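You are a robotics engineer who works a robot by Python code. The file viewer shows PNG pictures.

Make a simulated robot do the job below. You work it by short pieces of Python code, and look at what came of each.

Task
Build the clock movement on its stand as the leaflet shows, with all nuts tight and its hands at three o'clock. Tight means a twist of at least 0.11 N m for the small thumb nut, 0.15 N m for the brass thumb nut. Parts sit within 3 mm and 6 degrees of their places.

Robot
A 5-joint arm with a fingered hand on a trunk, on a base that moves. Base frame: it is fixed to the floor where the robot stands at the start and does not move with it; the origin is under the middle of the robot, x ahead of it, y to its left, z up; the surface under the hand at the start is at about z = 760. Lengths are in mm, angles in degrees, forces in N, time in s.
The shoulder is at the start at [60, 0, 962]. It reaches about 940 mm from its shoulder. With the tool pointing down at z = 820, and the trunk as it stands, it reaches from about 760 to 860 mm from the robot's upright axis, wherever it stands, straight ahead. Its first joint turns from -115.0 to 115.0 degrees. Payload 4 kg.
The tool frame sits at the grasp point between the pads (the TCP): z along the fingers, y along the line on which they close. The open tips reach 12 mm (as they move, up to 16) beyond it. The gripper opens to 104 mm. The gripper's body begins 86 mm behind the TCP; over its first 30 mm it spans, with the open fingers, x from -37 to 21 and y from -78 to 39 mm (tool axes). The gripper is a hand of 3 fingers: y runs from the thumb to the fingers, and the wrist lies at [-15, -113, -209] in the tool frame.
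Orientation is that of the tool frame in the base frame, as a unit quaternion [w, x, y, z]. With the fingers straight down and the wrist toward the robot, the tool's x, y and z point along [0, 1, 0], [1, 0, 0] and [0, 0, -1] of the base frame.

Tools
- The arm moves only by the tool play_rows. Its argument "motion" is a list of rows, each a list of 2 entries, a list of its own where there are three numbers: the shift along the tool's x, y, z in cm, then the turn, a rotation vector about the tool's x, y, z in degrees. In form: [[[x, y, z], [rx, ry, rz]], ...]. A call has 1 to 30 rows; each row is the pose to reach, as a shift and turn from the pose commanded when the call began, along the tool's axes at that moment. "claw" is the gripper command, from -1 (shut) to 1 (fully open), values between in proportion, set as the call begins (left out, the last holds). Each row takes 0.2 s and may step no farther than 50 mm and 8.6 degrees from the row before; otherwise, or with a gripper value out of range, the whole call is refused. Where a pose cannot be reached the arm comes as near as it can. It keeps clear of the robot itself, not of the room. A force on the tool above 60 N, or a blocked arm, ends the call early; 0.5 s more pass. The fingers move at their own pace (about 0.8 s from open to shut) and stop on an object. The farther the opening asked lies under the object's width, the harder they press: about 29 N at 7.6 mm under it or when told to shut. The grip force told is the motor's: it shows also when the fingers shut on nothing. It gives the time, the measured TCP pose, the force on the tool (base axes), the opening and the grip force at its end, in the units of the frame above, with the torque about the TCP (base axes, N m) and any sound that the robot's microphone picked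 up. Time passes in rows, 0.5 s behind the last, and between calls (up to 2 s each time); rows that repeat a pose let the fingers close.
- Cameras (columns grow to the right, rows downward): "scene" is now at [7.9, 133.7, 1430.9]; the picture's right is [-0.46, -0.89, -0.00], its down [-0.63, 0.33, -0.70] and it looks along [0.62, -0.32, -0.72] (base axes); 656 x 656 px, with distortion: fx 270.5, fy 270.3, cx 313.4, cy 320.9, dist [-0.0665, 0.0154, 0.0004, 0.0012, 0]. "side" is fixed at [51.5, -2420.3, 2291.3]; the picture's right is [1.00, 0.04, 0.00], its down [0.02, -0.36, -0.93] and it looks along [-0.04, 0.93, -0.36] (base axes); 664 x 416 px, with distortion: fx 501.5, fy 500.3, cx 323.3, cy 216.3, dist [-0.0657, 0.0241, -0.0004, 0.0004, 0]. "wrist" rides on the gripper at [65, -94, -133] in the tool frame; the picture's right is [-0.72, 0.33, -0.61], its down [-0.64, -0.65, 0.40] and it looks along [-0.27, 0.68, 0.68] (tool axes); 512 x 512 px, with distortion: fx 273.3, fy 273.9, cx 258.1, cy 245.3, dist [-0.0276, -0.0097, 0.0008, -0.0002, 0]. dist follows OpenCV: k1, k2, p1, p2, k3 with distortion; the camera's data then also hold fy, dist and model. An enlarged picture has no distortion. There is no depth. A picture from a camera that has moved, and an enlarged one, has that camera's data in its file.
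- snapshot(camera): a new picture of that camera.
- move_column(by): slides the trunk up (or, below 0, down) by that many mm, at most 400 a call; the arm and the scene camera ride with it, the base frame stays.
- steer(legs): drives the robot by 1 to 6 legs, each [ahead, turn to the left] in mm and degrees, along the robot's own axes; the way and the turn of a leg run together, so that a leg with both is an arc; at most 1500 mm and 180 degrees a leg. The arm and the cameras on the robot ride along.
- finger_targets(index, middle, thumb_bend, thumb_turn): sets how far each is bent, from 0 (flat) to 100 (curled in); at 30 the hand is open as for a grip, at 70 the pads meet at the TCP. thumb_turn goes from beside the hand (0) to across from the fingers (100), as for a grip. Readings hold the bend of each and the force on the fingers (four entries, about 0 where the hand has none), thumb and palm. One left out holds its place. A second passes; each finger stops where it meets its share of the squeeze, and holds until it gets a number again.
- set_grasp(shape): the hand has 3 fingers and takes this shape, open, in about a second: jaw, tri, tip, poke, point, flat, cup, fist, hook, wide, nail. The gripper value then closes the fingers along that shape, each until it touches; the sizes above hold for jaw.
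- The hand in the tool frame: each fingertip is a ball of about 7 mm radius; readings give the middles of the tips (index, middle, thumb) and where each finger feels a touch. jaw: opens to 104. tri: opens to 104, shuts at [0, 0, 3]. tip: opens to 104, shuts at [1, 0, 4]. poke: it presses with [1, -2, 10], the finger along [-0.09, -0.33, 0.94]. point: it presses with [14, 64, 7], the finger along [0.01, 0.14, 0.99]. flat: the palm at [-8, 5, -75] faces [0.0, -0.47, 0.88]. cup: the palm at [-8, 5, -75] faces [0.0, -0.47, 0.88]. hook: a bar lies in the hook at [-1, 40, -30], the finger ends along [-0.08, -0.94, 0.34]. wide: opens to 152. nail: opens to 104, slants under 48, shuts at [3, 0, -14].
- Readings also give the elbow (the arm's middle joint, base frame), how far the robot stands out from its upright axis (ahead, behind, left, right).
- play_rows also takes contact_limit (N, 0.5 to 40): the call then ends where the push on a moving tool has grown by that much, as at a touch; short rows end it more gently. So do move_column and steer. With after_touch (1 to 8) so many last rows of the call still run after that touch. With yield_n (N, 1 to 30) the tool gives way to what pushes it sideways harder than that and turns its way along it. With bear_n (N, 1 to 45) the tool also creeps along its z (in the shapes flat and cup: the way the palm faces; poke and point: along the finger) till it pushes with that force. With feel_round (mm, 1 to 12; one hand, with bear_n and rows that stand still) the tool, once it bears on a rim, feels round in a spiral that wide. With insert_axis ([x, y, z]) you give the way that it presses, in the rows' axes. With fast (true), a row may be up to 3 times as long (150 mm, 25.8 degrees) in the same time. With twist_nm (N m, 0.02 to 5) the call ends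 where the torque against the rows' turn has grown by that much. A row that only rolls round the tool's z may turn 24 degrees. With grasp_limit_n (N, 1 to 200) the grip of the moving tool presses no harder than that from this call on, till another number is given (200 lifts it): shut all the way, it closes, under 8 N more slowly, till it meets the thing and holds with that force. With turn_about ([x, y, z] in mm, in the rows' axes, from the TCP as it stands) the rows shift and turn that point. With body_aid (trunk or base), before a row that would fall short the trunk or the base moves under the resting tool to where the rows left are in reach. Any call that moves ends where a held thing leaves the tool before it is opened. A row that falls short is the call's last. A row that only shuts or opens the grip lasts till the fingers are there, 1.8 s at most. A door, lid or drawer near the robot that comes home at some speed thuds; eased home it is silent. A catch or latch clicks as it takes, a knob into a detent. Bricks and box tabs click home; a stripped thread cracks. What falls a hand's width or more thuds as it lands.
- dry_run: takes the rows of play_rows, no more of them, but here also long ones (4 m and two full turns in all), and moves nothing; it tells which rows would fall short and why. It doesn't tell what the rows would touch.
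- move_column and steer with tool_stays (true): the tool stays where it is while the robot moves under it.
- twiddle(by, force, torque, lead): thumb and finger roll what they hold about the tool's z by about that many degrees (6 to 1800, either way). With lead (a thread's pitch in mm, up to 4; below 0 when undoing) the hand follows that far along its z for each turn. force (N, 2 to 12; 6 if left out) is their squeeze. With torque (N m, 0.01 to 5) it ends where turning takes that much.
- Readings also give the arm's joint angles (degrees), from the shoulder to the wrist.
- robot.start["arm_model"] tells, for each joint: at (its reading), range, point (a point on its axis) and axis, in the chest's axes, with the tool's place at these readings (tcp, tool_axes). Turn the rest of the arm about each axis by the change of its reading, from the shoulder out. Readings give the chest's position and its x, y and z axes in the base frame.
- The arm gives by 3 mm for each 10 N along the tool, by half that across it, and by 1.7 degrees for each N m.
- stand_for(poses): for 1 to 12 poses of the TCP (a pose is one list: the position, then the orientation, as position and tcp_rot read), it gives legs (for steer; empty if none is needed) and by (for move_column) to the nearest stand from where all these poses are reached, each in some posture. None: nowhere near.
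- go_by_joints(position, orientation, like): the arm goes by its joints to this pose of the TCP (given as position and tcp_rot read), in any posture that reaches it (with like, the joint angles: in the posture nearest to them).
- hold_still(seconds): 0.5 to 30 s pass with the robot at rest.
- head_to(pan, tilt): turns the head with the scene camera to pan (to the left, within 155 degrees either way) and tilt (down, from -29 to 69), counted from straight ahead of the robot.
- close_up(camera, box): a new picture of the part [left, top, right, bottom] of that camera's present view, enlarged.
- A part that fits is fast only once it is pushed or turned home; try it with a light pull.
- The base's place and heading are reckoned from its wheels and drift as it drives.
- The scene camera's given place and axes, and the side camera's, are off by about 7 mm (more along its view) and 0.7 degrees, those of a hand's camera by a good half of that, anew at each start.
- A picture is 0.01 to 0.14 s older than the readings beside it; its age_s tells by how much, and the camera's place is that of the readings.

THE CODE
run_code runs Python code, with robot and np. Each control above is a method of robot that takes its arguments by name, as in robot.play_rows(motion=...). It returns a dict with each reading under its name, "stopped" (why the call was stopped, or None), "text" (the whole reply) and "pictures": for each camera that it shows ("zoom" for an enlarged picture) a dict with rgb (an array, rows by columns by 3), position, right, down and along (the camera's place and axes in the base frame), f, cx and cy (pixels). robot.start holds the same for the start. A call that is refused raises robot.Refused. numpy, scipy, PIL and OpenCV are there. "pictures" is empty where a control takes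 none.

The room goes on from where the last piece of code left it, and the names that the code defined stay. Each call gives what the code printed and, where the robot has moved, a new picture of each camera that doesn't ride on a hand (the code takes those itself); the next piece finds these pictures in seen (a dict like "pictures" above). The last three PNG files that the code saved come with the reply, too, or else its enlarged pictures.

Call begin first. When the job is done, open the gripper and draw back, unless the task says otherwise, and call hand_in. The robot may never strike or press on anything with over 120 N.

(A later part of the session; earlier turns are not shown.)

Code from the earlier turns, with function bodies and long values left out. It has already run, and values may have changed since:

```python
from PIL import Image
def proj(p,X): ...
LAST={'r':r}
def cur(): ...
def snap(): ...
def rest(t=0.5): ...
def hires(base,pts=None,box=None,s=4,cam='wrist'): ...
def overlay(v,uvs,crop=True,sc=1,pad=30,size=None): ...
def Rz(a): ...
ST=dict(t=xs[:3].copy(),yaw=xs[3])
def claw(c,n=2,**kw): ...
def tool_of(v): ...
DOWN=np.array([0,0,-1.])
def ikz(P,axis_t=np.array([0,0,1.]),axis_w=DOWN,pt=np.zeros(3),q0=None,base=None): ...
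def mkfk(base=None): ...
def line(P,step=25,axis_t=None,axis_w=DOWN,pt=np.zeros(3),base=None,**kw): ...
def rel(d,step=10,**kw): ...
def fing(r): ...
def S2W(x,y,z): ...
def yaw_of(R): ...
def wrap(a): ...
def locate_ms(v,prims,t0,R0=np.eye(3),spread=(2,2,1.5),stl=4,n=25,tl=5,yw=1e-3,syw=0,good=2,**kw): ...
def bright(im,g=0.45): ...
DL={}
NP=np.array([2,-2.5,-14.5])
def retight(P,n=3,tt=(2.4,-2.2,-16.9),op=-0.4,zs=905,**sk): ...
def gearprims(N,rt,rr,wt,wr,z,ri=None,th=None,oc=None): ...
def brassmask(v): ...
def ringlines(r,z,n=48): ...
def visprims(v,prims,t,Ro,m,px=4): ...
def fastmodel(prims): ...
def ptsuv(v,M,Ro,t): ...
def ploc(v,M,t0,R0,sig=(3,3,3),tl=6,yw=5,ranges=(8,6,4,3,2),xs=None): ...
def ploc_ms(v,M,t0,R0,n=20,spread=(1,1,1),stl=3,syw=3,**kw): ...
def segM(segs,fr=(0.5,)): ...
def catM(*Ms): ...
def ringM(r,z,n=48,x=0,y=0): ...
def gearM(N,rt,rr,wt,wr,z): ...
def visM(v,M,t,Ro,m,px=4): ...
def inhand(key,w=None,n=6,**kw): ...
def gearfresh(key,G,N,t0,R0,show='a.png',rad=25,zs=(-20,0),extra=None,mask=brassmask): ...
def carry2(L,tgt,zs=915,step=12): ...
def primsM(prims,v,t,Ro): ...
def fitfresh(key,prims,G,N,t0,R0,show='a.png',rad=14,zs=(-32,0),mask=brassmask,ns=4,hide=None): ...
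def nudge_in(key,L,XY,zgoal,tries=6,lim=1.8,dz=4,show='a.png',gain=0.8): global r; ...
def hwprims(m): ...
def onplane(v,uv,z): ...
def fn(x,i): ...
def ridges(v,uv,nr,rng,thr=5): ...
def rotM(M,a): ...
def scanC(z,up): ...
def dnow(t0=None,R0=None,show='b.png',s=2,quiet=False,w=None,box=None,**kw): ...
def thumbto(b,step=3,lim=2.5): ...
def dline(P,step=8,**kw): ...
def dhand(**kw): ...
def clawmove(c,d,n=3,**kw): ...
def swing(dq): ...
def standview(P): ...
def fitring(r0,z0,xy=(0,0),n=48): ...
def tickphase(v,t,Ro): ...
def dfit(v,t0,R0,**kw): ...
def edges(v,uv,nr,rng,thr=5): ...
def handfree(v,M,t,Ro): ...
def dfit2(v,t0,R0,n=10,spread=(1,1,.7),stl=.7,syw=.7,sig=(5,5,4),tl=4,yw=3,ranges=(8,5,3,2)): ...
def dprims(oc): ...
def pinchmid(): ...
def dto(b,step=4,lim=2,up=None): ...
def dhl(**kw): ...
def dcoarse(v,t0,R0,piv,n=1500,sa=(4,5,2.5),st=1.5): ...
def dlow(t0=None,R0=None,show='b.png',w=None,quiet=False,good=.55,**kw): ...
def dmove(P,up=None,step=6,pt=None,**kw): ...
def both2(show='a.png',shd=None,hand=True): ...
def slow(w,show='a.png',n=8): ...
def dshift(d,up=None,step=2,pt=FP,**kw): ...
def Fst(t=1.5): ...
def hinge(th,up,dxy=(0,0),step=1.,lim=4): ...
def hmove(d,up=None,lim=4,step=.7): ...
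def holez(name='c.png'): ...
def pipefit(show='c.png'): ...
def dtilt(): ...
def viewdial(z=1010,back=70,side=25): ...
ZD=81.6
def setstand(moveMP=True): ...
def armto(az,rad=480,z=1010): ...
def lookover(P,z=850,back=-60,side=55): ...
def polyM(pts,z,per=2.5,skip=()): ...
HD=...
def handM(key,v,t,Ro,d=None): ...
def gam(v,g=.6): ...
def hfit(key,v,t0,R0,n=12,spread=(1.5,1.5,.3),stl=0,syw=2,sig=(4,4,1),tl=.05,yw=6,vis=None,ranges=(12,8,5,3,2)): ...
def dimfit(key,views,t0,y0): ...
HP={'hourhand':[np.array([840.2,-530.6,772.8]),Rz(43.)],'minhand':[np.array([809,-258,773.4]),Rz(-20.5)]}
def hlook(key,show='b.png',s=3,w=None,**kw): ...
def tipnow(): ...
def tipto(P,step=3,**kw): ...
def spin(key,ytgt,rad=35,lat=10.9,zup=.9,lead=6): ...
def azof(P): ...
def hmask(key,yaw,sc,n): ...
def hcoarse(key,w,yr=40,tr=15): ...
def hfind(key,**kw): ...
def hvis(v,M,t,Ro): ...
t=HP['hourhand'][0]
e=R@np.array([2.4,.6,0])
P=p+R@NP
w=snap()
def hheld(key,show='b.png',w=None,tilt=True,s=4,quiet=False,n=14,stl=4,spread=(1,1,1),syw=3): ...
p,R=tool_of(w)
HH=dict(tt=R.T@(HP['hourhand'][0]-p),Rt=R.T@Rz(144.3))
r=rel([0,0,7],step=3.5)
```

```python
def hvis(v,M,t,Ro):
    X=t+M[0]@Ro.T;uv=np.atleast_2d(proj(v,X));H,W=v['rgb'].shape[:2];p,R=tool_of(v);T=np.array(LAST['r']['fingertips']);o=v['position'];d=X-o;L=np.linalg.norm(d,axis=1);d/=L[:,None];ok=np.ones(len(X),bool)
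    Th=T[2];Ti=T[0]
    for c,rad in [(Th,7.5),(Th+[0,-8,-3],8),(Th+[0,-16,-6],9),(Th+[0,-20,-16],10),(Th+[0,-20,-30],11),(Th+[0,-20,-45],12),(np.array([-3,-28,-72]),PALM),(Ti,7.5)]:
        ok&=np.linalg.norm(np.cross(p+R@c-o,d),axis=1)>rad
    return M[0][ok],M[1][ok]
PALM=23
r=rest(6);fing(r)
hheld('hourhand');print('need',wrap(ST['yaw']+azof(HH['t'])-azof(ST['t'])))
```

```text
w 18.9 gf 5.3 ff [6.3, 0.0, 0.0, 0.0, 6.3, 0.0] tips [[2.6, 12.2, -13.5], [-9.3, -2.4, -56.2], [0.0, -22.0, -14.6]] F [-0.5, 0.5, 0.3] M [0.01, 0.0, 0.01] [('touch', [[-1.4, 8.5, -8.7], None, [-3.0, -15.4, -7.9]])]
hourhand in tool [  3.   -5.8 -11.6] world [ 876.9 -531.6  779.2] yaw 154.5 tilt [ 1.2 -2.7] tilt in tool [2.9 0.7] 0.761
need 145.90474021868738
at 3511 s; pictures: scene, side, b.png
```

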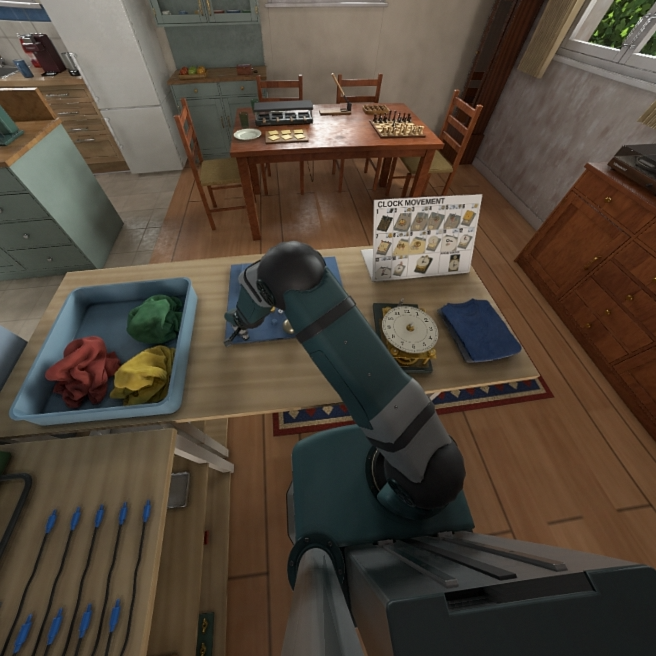

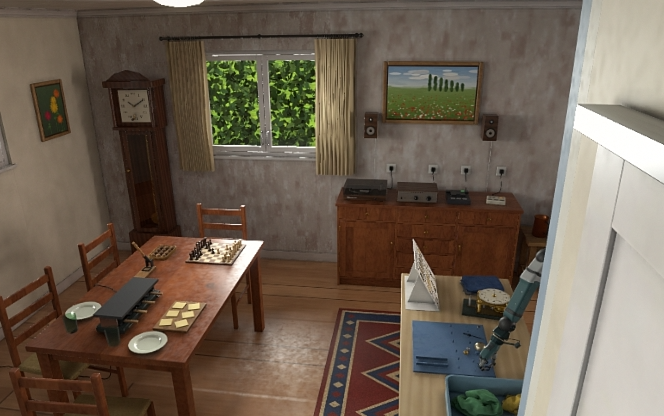

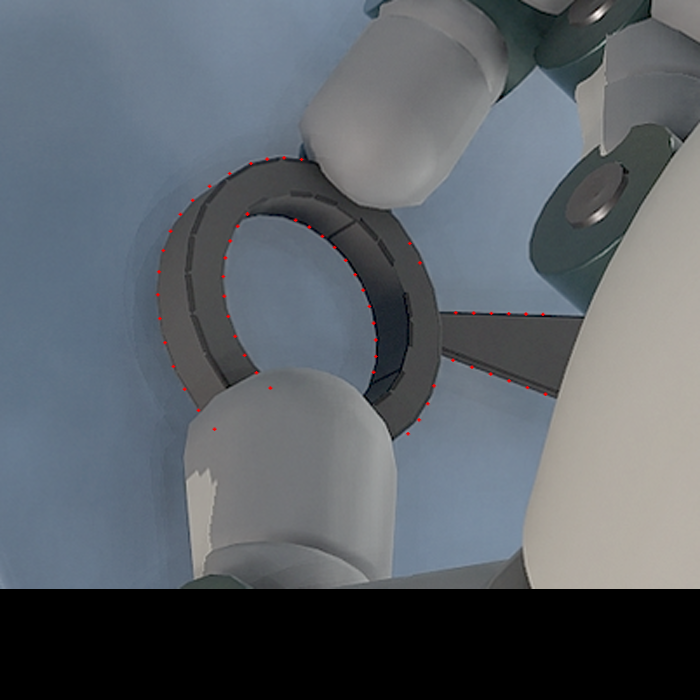

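```python
p,R=cur();P=p+R@NP
line([P[0],P[1],825],pt=NP,step=8);hheld('hourhand',show=None)
line([905,-200,825],pt=NP,step=15);hheld('hourhand',show=None);fing(LAST['r'])
line([915,-170,925],pt=NP,step=12);
C=S2W(.5,.5,110);line([C[0],C[1],925],pt=NP,step=12);hheld('hourhand');fing(LAST['r'])
w=snap();dnow(S2W(0,0,ZD),Rz(ST['yaw']),w=w,show='a.png',n=20,spread=(2,2,1),stl=.3,syw=1,tl=1,sig=(10,10,3),ranges=(9,5,3,2))
```

```text
hourhand in tool [  3.6  -6.1 -11.4] world [ 876.9 -531.9  821.8] yaw 151.9 tilt [ 2.2 -2.5] tilt in tool [ 3.2 -0.2] 0.761
hourhand in tool [  3.6  -6.1 -11.2] world [ 910.3 -202.7  820.6] yaw 118.6 tilt [ 0.4 -4.2] tilt in tool [ 4.6 -0.2] 0.742
  w 18.6 gf 4.8 ff [5.2, 0.1, 0.0, 0.0, 5.0, 0.1] tips [[2.6, 12.2, -13.5], [-9.3, -2.4, -56.2], [1.1, -21.7, -15.0]] F [0.7, 0.3, -0.9] M [-0.02, 0.04, -0.04] [('touch', [[0.7, 8.2, -7.8], None, [-2.3, -15.7, -8.2]])]
hourhand in tool [  3.5  -6.  -10.7] world [953.4   7.6 920.4] yaw 90.0 tilt [-2.1 -6.1] tilt in tool [ 6.8 -0.4] 0.753
  w 18.5 gf 5.3 ff [5.0, 0.0, 0.0, 0.1, 5.0, 0.0] tips [[2.6, 12.2, -13.5], [-9.3, -2.4, -56.2], [1.1, -21.7, -15.0]] F [-0.1, -0.1, 0.1] M [-0.01, 0.04, 0.0] [('touch', [[-1.4, 7.4, -7.6], None, [-2.2, -15.9, -7.4]])]
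dial [953.4   9.8 866.6] yaw 83.8 tilt [0.  0.1] 0.769 tips [[4.3, 16.7, 56.6], [11.1, -1.2, 99.2], [-5.0, -15.9, 57.9]]
at 3523 s; pictures: scene, side, b.png, a.png
```

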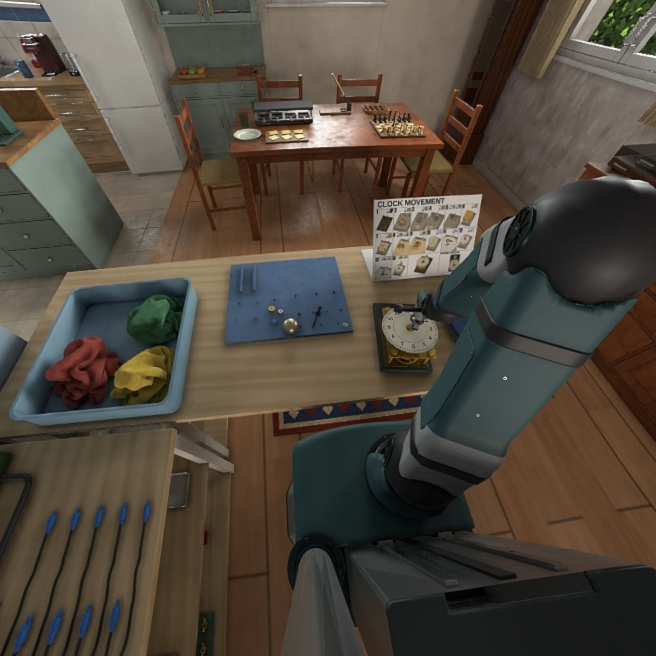

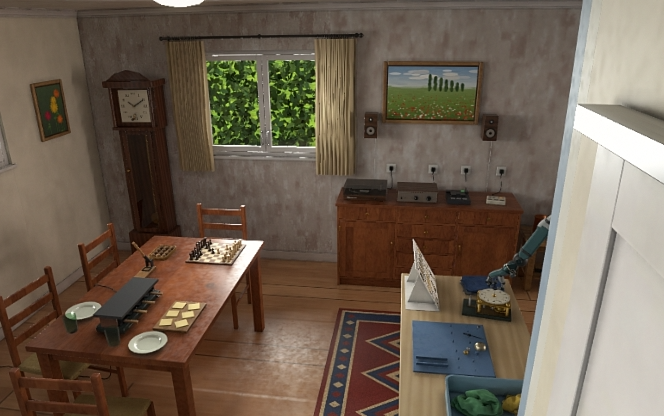

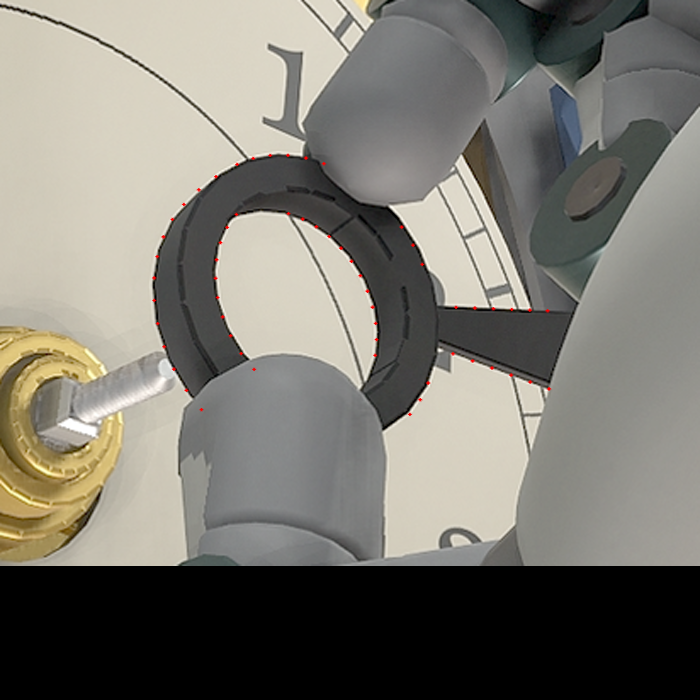

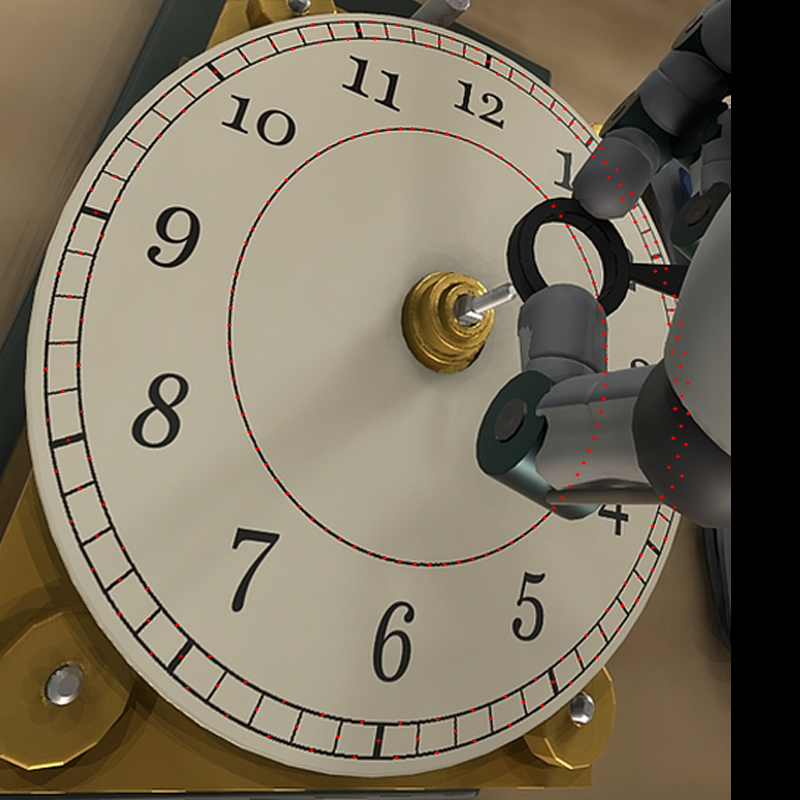

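```python
D=DL['t'].copy()
ax=-HH['Rt'][:,2];F=mkfk(None)
for fr in (0,.5,1):
    a=ax*fr+np.array([0,0,1.])*(1-fr);a/=np.linalg.norm(a);q=ikz(D+[0,0,20],a,DOWN,HH['tt']);p_,R_=F(q);Ro=R_@HH['Rt'];print(fr,q.round(1),'yaw %.1f'%yaw_of(Ro),np.degrees(np.arcsin(Ro[:2,2])).round(1))
r=line(D+[-.3,.4,21],pt=HH['tt'],step=5,contact_limit=2)
w=snap();hheld('hourhand',w=w);fing(LAST['r'])
dnow(w=w,show=None,n=10,spread=(1,1,1),stl=.3,syw=1,tl=1,sig=(10,10,3),ranges=(9,5,3,2))
print('ring in dial',((HH['t']-DL['t'])@DL['R']).round(1))
Image.fromarray(bright(hires(w,[DL['t']+[a,b,c] for a in(-22,22) for b in(-22,22) for c in(0,30)],s=6)['rgb'],.7)).save('a.png')
```

```text
0 [ 25.7  21.1 138.7 -16.8  -0.2] yaw 90.2 [-2.4 -6.4]
0.5 [ 26.1  21.2 139.  -17.    5.5] yaw 85.1 [-1.5 -3.1]
1 [ 26.5  21.2 139.4 -17.7  11.2] yaw 80.0 [0. 0.]
hourhand in tool [  3.3  -5.5 -10.3] world [954.   10.1 887.2] yaw 90.0 tilt [-3.7 -7. ] tilt in tool [7.7 0.5] 0.667
  w 18.5 gf 5.7 ff [4.9, 0.1, 0.0, 0.1, 5.0, 0.1] tips [[2.6, 12.2, -13.5], [-9.3, -2.4, -56.2], [1.1, -21.7, -15.0]] F [-0.5, 0.1, -0.3] M [0.01, 0.0, -0.01] [('touch', [[-1.5, 8.7, -9.0], None, [-2.6, -15.5, -8.2]])]
dial [953.5   9.  866.6] yaw 83.8 tilt [-0.  0.] 0.706 tips [[7.4, 16.2, 23.8], [14.0, -1.4, 66.6], [-1.8, -16.4, 25.3]]
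ring in dial [ 1.2 -0.4 20.6]
at 3525 s; pictures: scene, side, b.png, a.png
```

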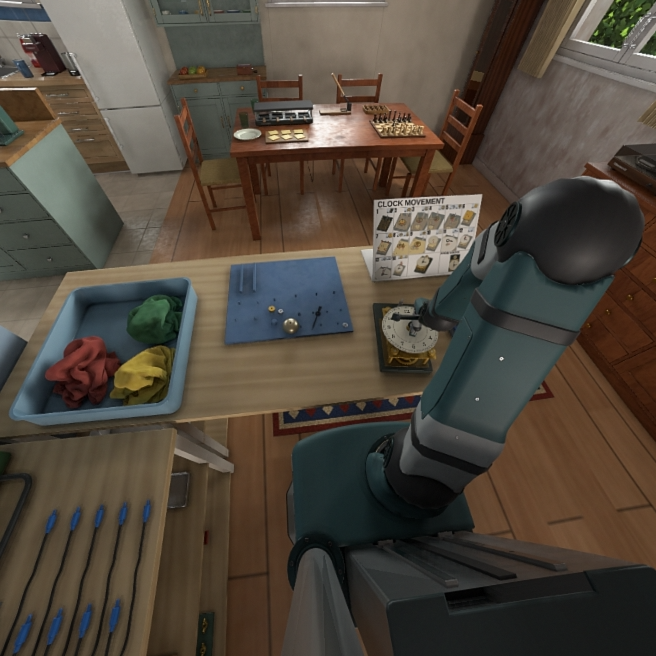

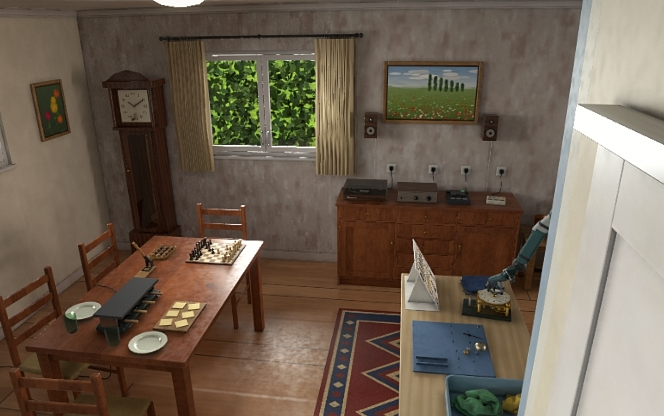

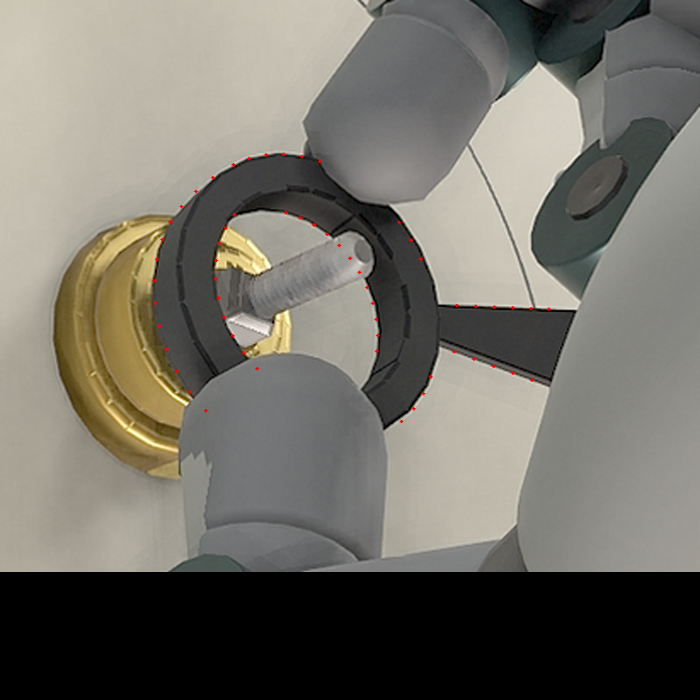

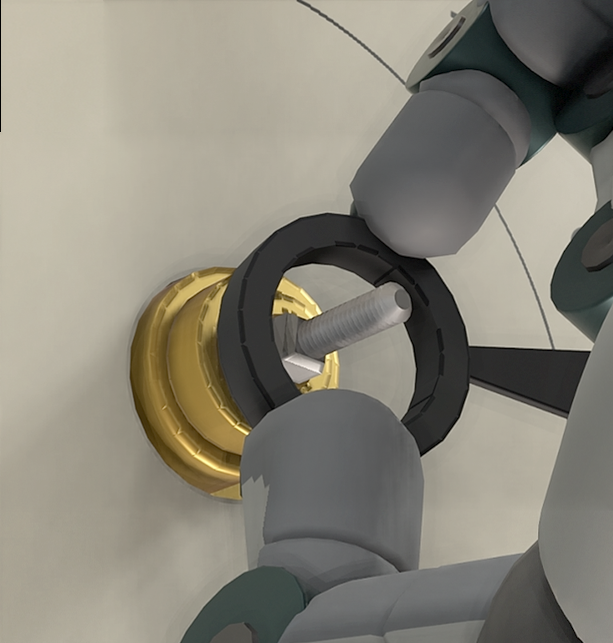

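```python
def pipefit(w,show=None):
    D=DL['t'];v=hires(w,[D+[a,b,c] for a in(-16,16) for b in(-16,16) for c in(0,12)],s=6)
    pr=[('near',0,0,2.2,10.8,22,80),('near',0,0,2.5,9.1,18,70),('near',0,0,-.2,11.0,16,60)]
    t,_,info=locate_ms(v,pr,D,n=20,stl=0,tl=.05,spread=(.7,.7,.1),sig=(2,2,.15),ranges=(8,6,4,3))
    if show: Image.fromarray(overlay(v,info['uv'],size=600,pad=120)).save(show)
    return t,info
def hax(fr):
    a=-HH['Rt'][:,2]*fr+np.array([0,0,1.])*(1-fr);return a/np.linalg.norm(a)
AXH=hax(.6);D=DL['t'].copy()
r=line(D+[0,.6,15.5],axis_t=AXH,pt=HH['tt'],step=2,contact_limit=2)
w=snap();hheld('hourhand',w=w);fing(LAST['r'])
dnow(w=w,show=None,n=10,spread=(1,1,1),stl=.3,syw=1,tl=1,sig=(10,10,3),ranges=(9,5,3,2))
print('ring in dial',((HH['t']-DL['t'])@DL['R']).round(1))
t,info=pipefit(w,'a.png');print('pipe in dial',((t-DL['t'])@DL['R']).round(1),info['score'])
```

```text
hourhand in tool [  3.5  -5.9 -10.6] world [952.9  11.9 880.8] yaw 83.4 tilt [-1.3 -3.1] tilt in tool [ 7.7 -0.4] 0.68
  w 18.5 gf 5.2 ff [5.2, 0.0, 0.1, 0.1, 5.3, 0.1] tips [[2.6, 12.2, -13.5], [-9.3, -2.4, -56.2], [1.1, -21.7, -15.0]] F [0.0, 0.3, 0.7] M [-0.03, 0.0, 0.03] [('touch', [[-1.1, 8.4, -7.6], None, [-2.1, -16.1, -7.7]])]
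dial [952.8  10.2 864.8] yaw 83.4 tilt [0.1 0.3] 0.704 tips [[10.1, 16.1, 18.8], [17.6, -3.5, 60.6], [-2.5, -15.4, 20.1]]
ring in dial [ 1.6  0.1 15.9]
pipe in dial [-0.5  1.  -0. ] 0.39
at 3526 s; pictures: scene, side, b.png, a.png
```

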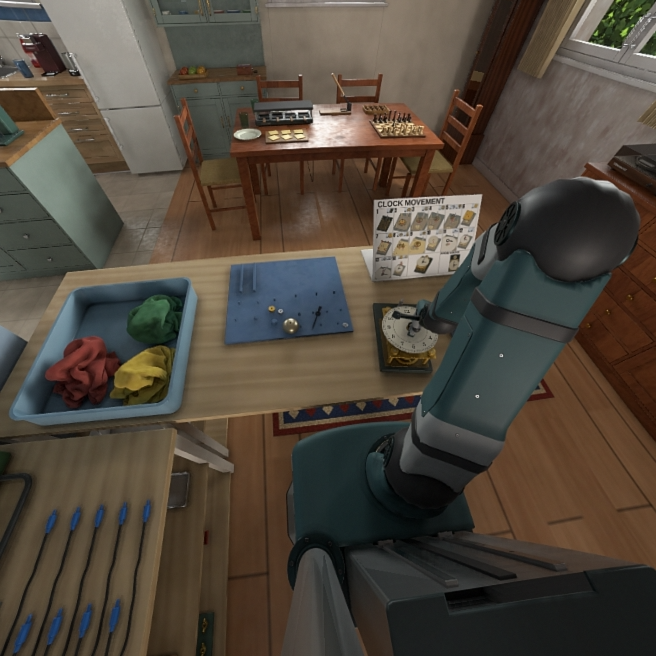

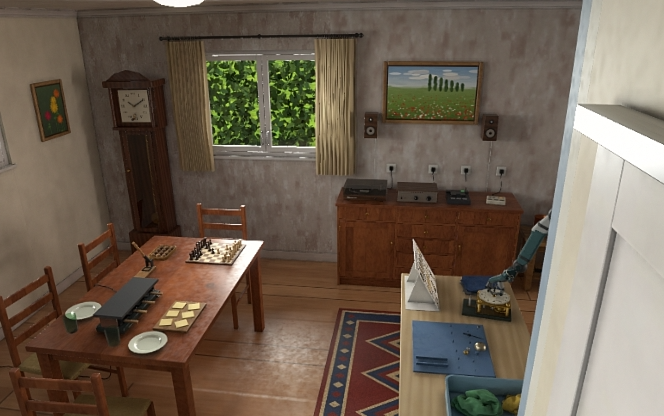

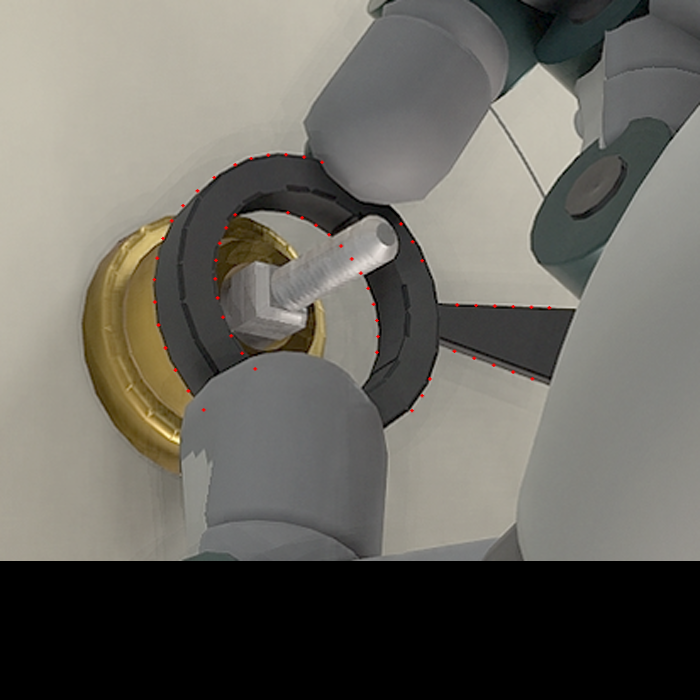

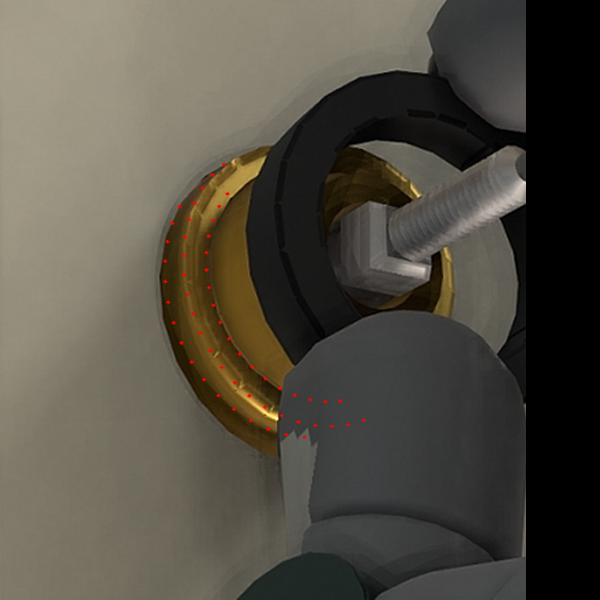

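```python
def hmove(d,step=1.,**kw):
    p,R=cur();return line(p+R@HH['tt']+np.array(d,float),axis_t=AXH,pt=HH['tt'],step=step,**kw)
def hstate(key,show='b.png'):
    w=snap();hheld(key,w=w,show=show);dnow(w=w,show=None,quiet=True,n=8,spread=(1,1,1),stl=.3,syw=1,tl=1,sig=(10,10,3),ranges=(9,5,3,2))
    e=(HH['t']-DL['t'])@DL['R'];print('  in dial',e.round(1),'yaw %.1f'%wrap(yaw_of(HH['R'])-yaw_of(DL['R'])),'F',LAST['r']['ft_force'],LAST['r']['finger forces']);return e
hmove(DL['R']@[-1.9,.6,-1.5],contact_limit=1.8);e=hstate('hourhand','a.png')
```

```text
hourhand in tool [  3.5  -6.2 -11.3] world [952.    9.3 881.4] yaw 83.8 tilt [1.2 1.4] tilt in tool [2.9 0.2] 0.7
  in dial [-0.6  0.5 15.1] yaw -0.0 F [-0.6, 1.1, -0.4] [5.3, 0.0, 0.1, 0.0, 5.3, 0.1]
at 3527 s; pictures: scene, side, a.png
```

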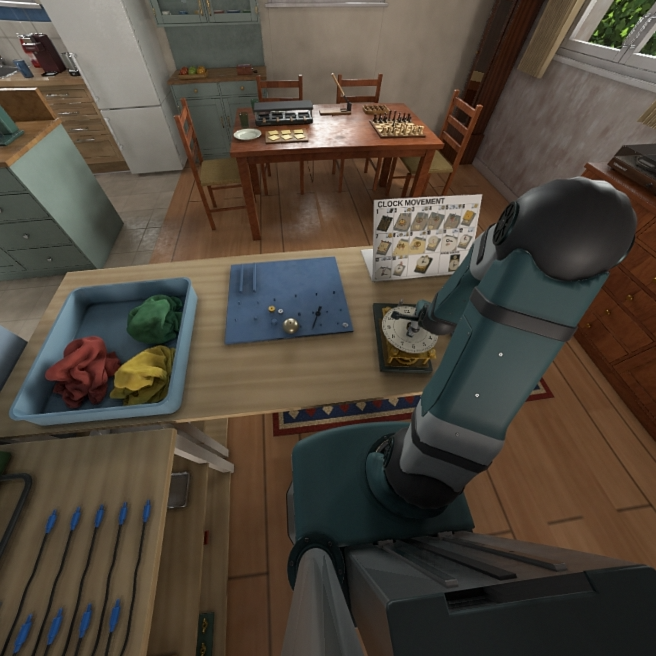

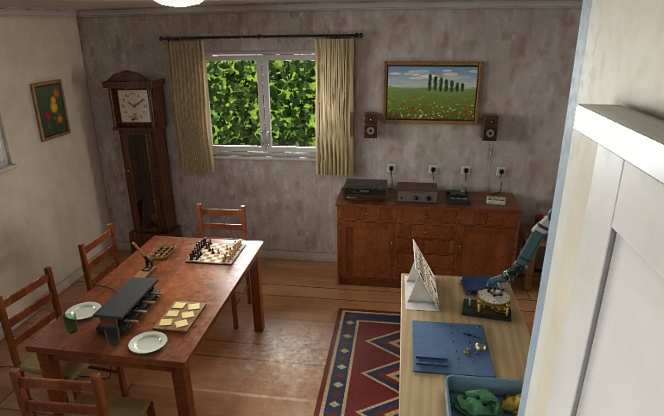

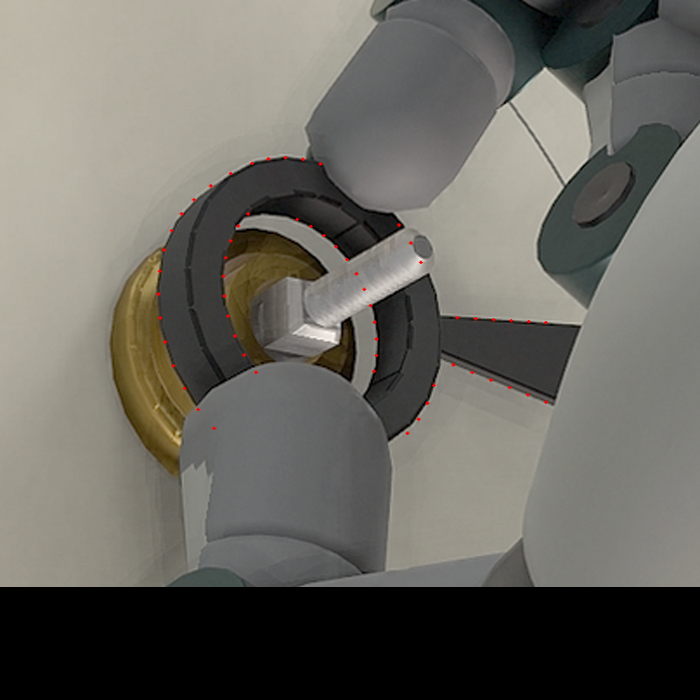

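```python
r=hmove([0,0,-9],step=.8,contact_limit=2);e=hstate('hourhand','a.png');fing(r)
```

```text
STOP: stopped in row 3: the force on the tool changed by as much as was asked; the commanded pose now lies on the row's line, as far along as the tool got
hourhand in tool [  3.5  -6.  -11.3] world [951.8   9.2 880.9] yaw 84.4 tilt [-0.9  3.9] tilt in tool [1.8 3.2] 0.697
  in dial [-0.8  0.6 14.7] yaw 0.6 F [0.7, 0.4, -0.4] [4.8, 0.1, 0.0, 0.0, 5.0, 0.0]
  w 18.6 gf 5.0 ff [4.8, 0.1, 0.0, 0.0, 5.0, 0.0] tips [[3.1, 12.3, -12.9], [-9.3, -2.4, -56.2], [2.5, -22.7, -15.3]] F [0.7, 0.4, -0.4] M [0.01, -0.02, 0.0] [('touch', [[-1.3, 9.0, -8.2], None, [-0.7, -16.6, -7.7]])]
at 3528 s; pictures: scene, side, a.png
```

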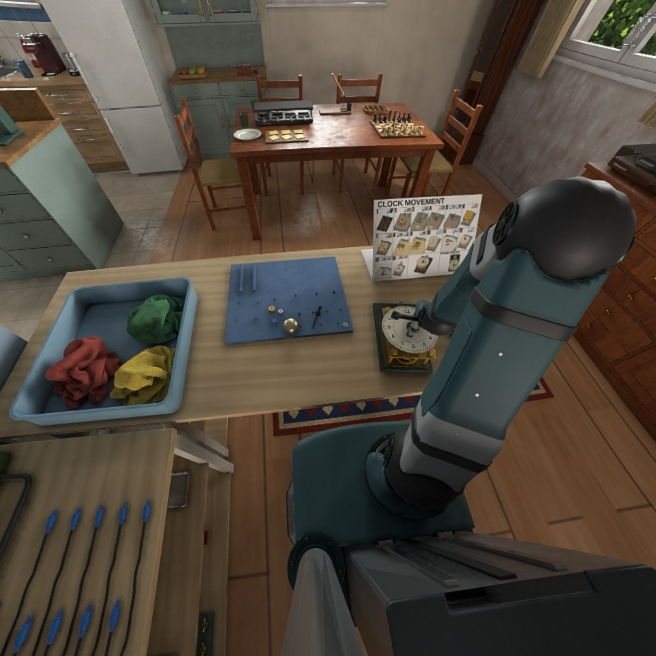

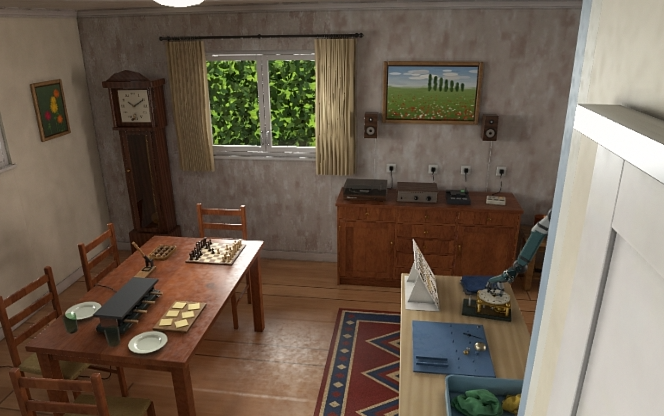

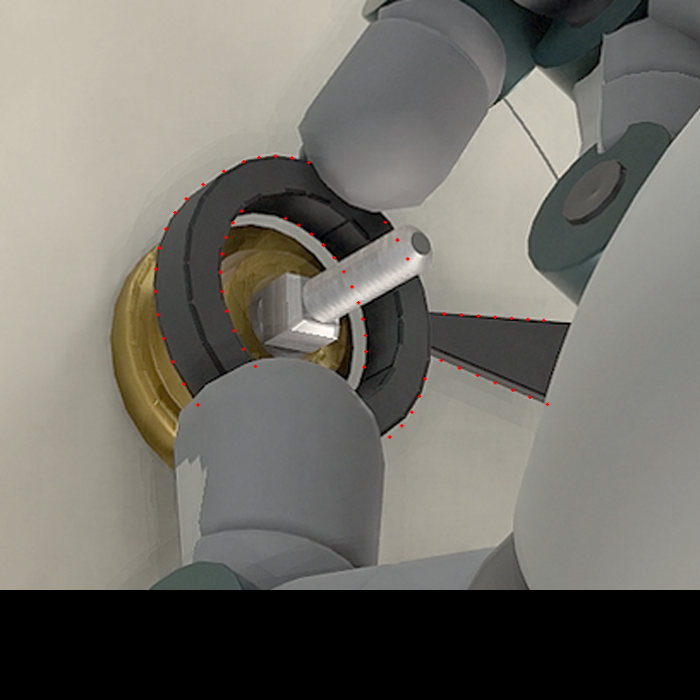

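```python
w=snap();D=DL['t'];v=hires(w,[D+[a,b,c] for a in(-15,15) for b in(-15,15) for c in(0,22)],s=6);v=gam(v,.55)
def circ(C,r,n=40,Ro=np.eye(3)): return np.array([C+Ro@[r*np.cos(a),r*np.sin(a),0] for a in np.linspace(0,6.283,n,endpoint=False)])
rb=HH['t']-5*HH['R'][:,2]
pc=D+DL['R']@[-.5,1.,0]
Image.fromarray(overlay(v,[proj(v,circ(rb,9.5,Ro=HH['R'])),proj(v,circ(pc+[0,0,7.7],9.1)),proj(v,circ(pc+[0,0,9.5],9.1))],size=1000,pad=70)).save('a.png')
print((DL['R'].T@(w['position']-D)).round(1))
```

```text
[-88.1 -57.7 135.5]
at 3528 s; pictures: a.png
```

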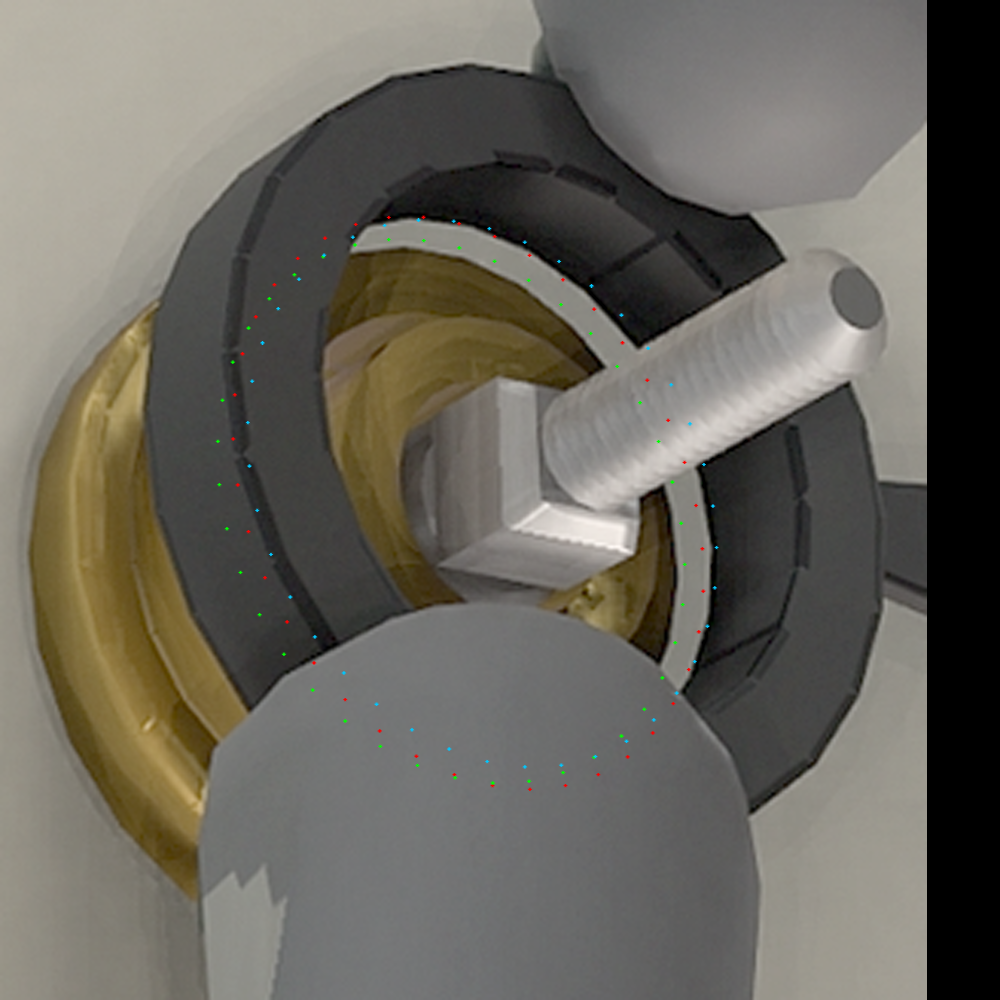

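```python
hmove(DL['R']@[-1.0,-.65,.2],step=.6,contact_limit=3);e=hstate('hourhand','a.png')
r=hmove([0,0,-4],step=.6,contact_limit=2.2);e=hstate('hourhand','b.png');fing(r)
```

```text
hourhand in tool [  3.4  -5.6 -10.8] world [950.6   7.5 880.3] yaw 84.2 tilt [-2.3  2.5] tilt in tool [3.8 3.9] 0.668
  in dial [-1.9  0.8 14.1] yaw 0.4 F [0.3, -0.4, 0.0] [4.7, 0.0, 0.0, 0.0, 4.9, 0.0]
hourhand in tool [  3.1  -5.  -10. ] world [952.1   8.3 875.2] yaw 84.3 tilt [-2.1  2.8] tilt in tool [3.4 3.3] 0.66
  in dial [-1.8  0.2  9.6] yaw 0.5 F [1.2, -0.6, 0.4] [4.7, 0.0, 0.0, 0.1, 4.8, 0.1]
  w 18.6 gf 4.9 ff [4.7, 0.0, 0.0, 0.1, 4.8, 0.1] tips [[3.1, 12.3, -12.9], [-9.3, -2.4, -56.2], [2.5, -22.7, -15.3]] F [1.2, -0.6, 0.4] M [0.03, -0.03, 0.0] [('touch', [[-0.8, 7.8, -8.8], None, [-0.6, -15.7, -7.9]])]
at 3531 s; pictures: scene, side, a.png, b.png
```

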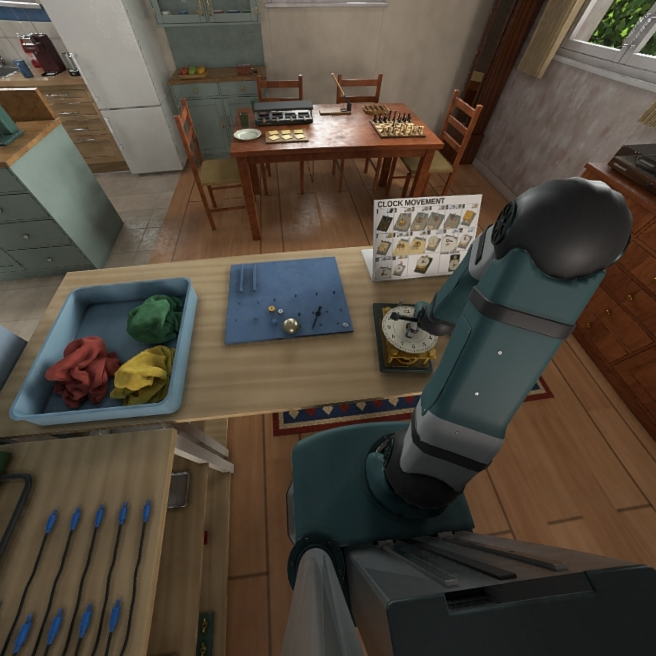

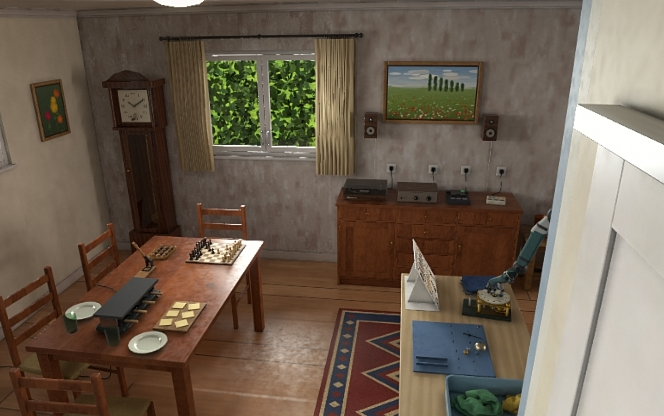

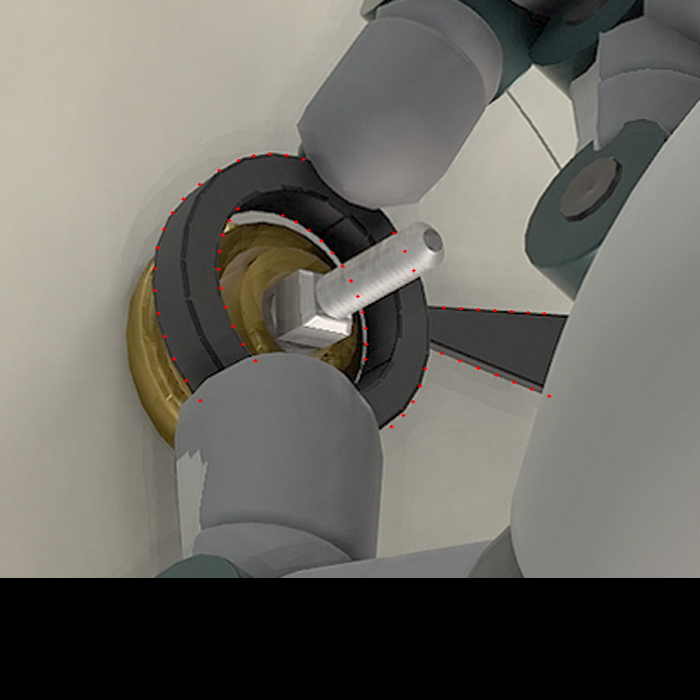

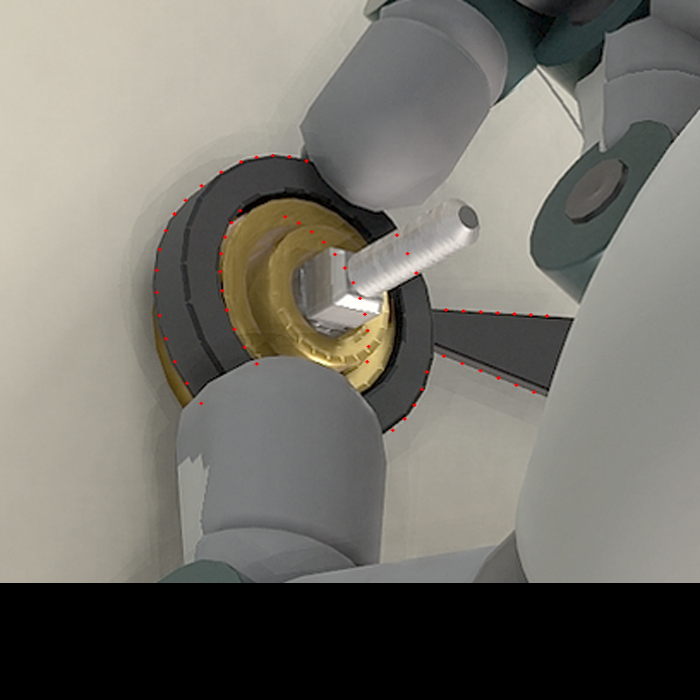

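```python
r=hmove(DL['R']@[.5,0,-4],step=.5,contact_limit=3.5);print(r['ft_force'],[ (k,r[k]) for k in r if 'sound' in k]);e=hstate('hourhand','b.png');fing(r);print(r['text'][-400:])
```

```text
STOP: stopped in row 7: the force on the tool changed by as much as was asked; the commanded pose now lies on the row's line, as far along as the tool got
[0.0, 0.0, 1.9] []
hourhand in tool [  3.4  -5.8 -11. ] world [952.6   8.  873.6] yaw 84.3 tilt [1.6 2.2] tilt in tool [ 2.  -0.2] 0.634
  in dial [-2.3 -0.3  8.8] yaw 0.5 F [0.0, 0.0, 1.9] [5.1, 0.0, 0.1, 0.0, 5.3, 0.0]
  w 19.0 gf 4.9 ff [5.1, 0.0, 0.1, 0.0, 5.3, 0.0] tips [[3.3, 12.0, -14.5], [-9.3, -2.4, -56.2], [2.5, -22.7, -15.3]] F [0.0, 0.0, 1.9] M [0.02, 0.01, 0.0] [('touch', [[0.2, 7.1, -8.6], None, [-1.4, -16.1, -9.6]])]
[-614.0, 376.0]
robot x, y, heading: [1403.0, -146.5, -179.0]
stands out: [503.0, 286.0, 326.0, 326.0]
chest position: [1403.9, -146.8, 1100.7]
chest axes: [[-0.9998, -0.0192, 0.0], [0.0192, -0.9998, 0.0], [0.0, 0.0, 1.0]]
head pan, tilt: [-4.9, 55.1]
stopped in row 7: the force on the tool changed by as much as was asked; the commanded pose now lies on the row's line, as far along as the tool got
at 3533 s; pictures: scene, side, b.png
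```

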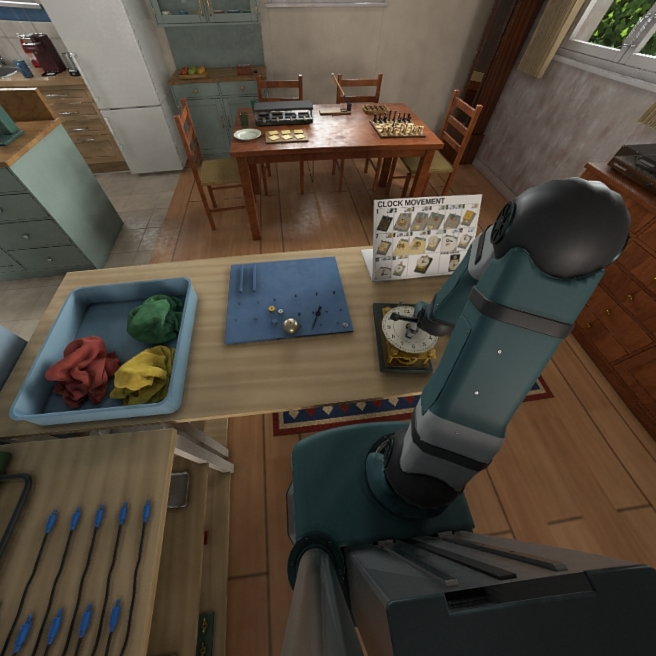

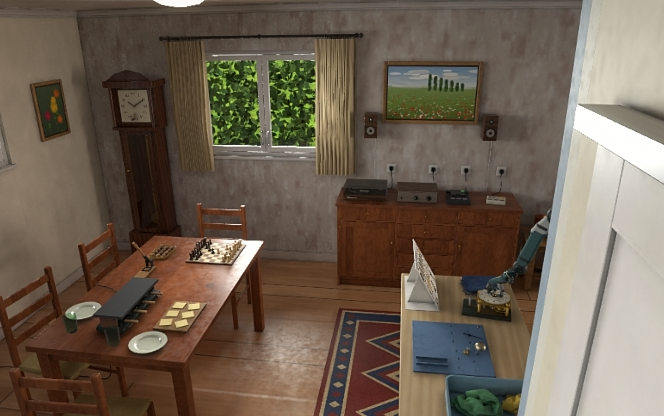

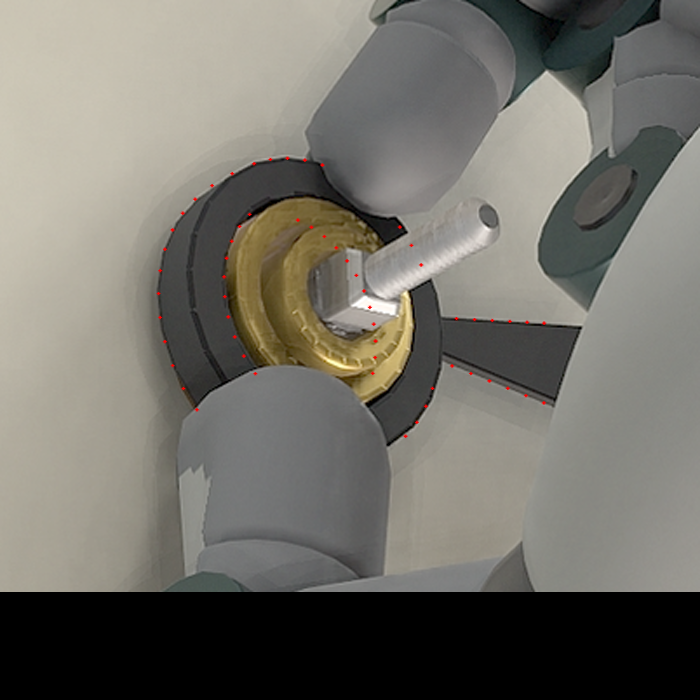

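```python
hmove(DL['R']@[.8,0,0],step=.5);z0=cur()[0][2]
r=hmove([0,0,-4],step=.5,contact_limit=7);print(r['ft_force'],cur()[0][2]-z0,[ (k,r[k]) for k in r if 'sound' in k]);e=hstate('hourhand','b.png');fing(r)
```

```text
STOP: stopped in row 8: the force on the tool changed by as much as was asked; the commanded pose now lies on the row's line, as far along as the tool got
[-0.3, 0.6, 1.7] 0.5 []
hourhand in tool [  3.   -4.7 -11.3] world [951.    9.  874.2] yaw 84.4 tilt [-0.8  4.5] tilt in tool [1.  3.5] 0.57
  in dial [-0.8  0.6  8.1] yaw 0.6 F [-0.3, 0.6, 1.7] [5.0, 0.0, 0.0, 0.0, 5.4, 0.0]
  w 19.2 gf 5.2 ff [5.0, 0.0, 0.0, 0.0, 5.4, 0.0] tips [[3.3, 12.0, -14.5], [-9.3, -2.4, -56.2], [2.5, -22.7, -15.3]] F [-0.3, 0.6, 1.7] M [0.0, -0.09, 0.04] [('touch', [[0.1, 7.5, -9.0], None, [-0.2, -15.5, -10.1]])]
at 3536 s; pictures: scene, side, b.png
```

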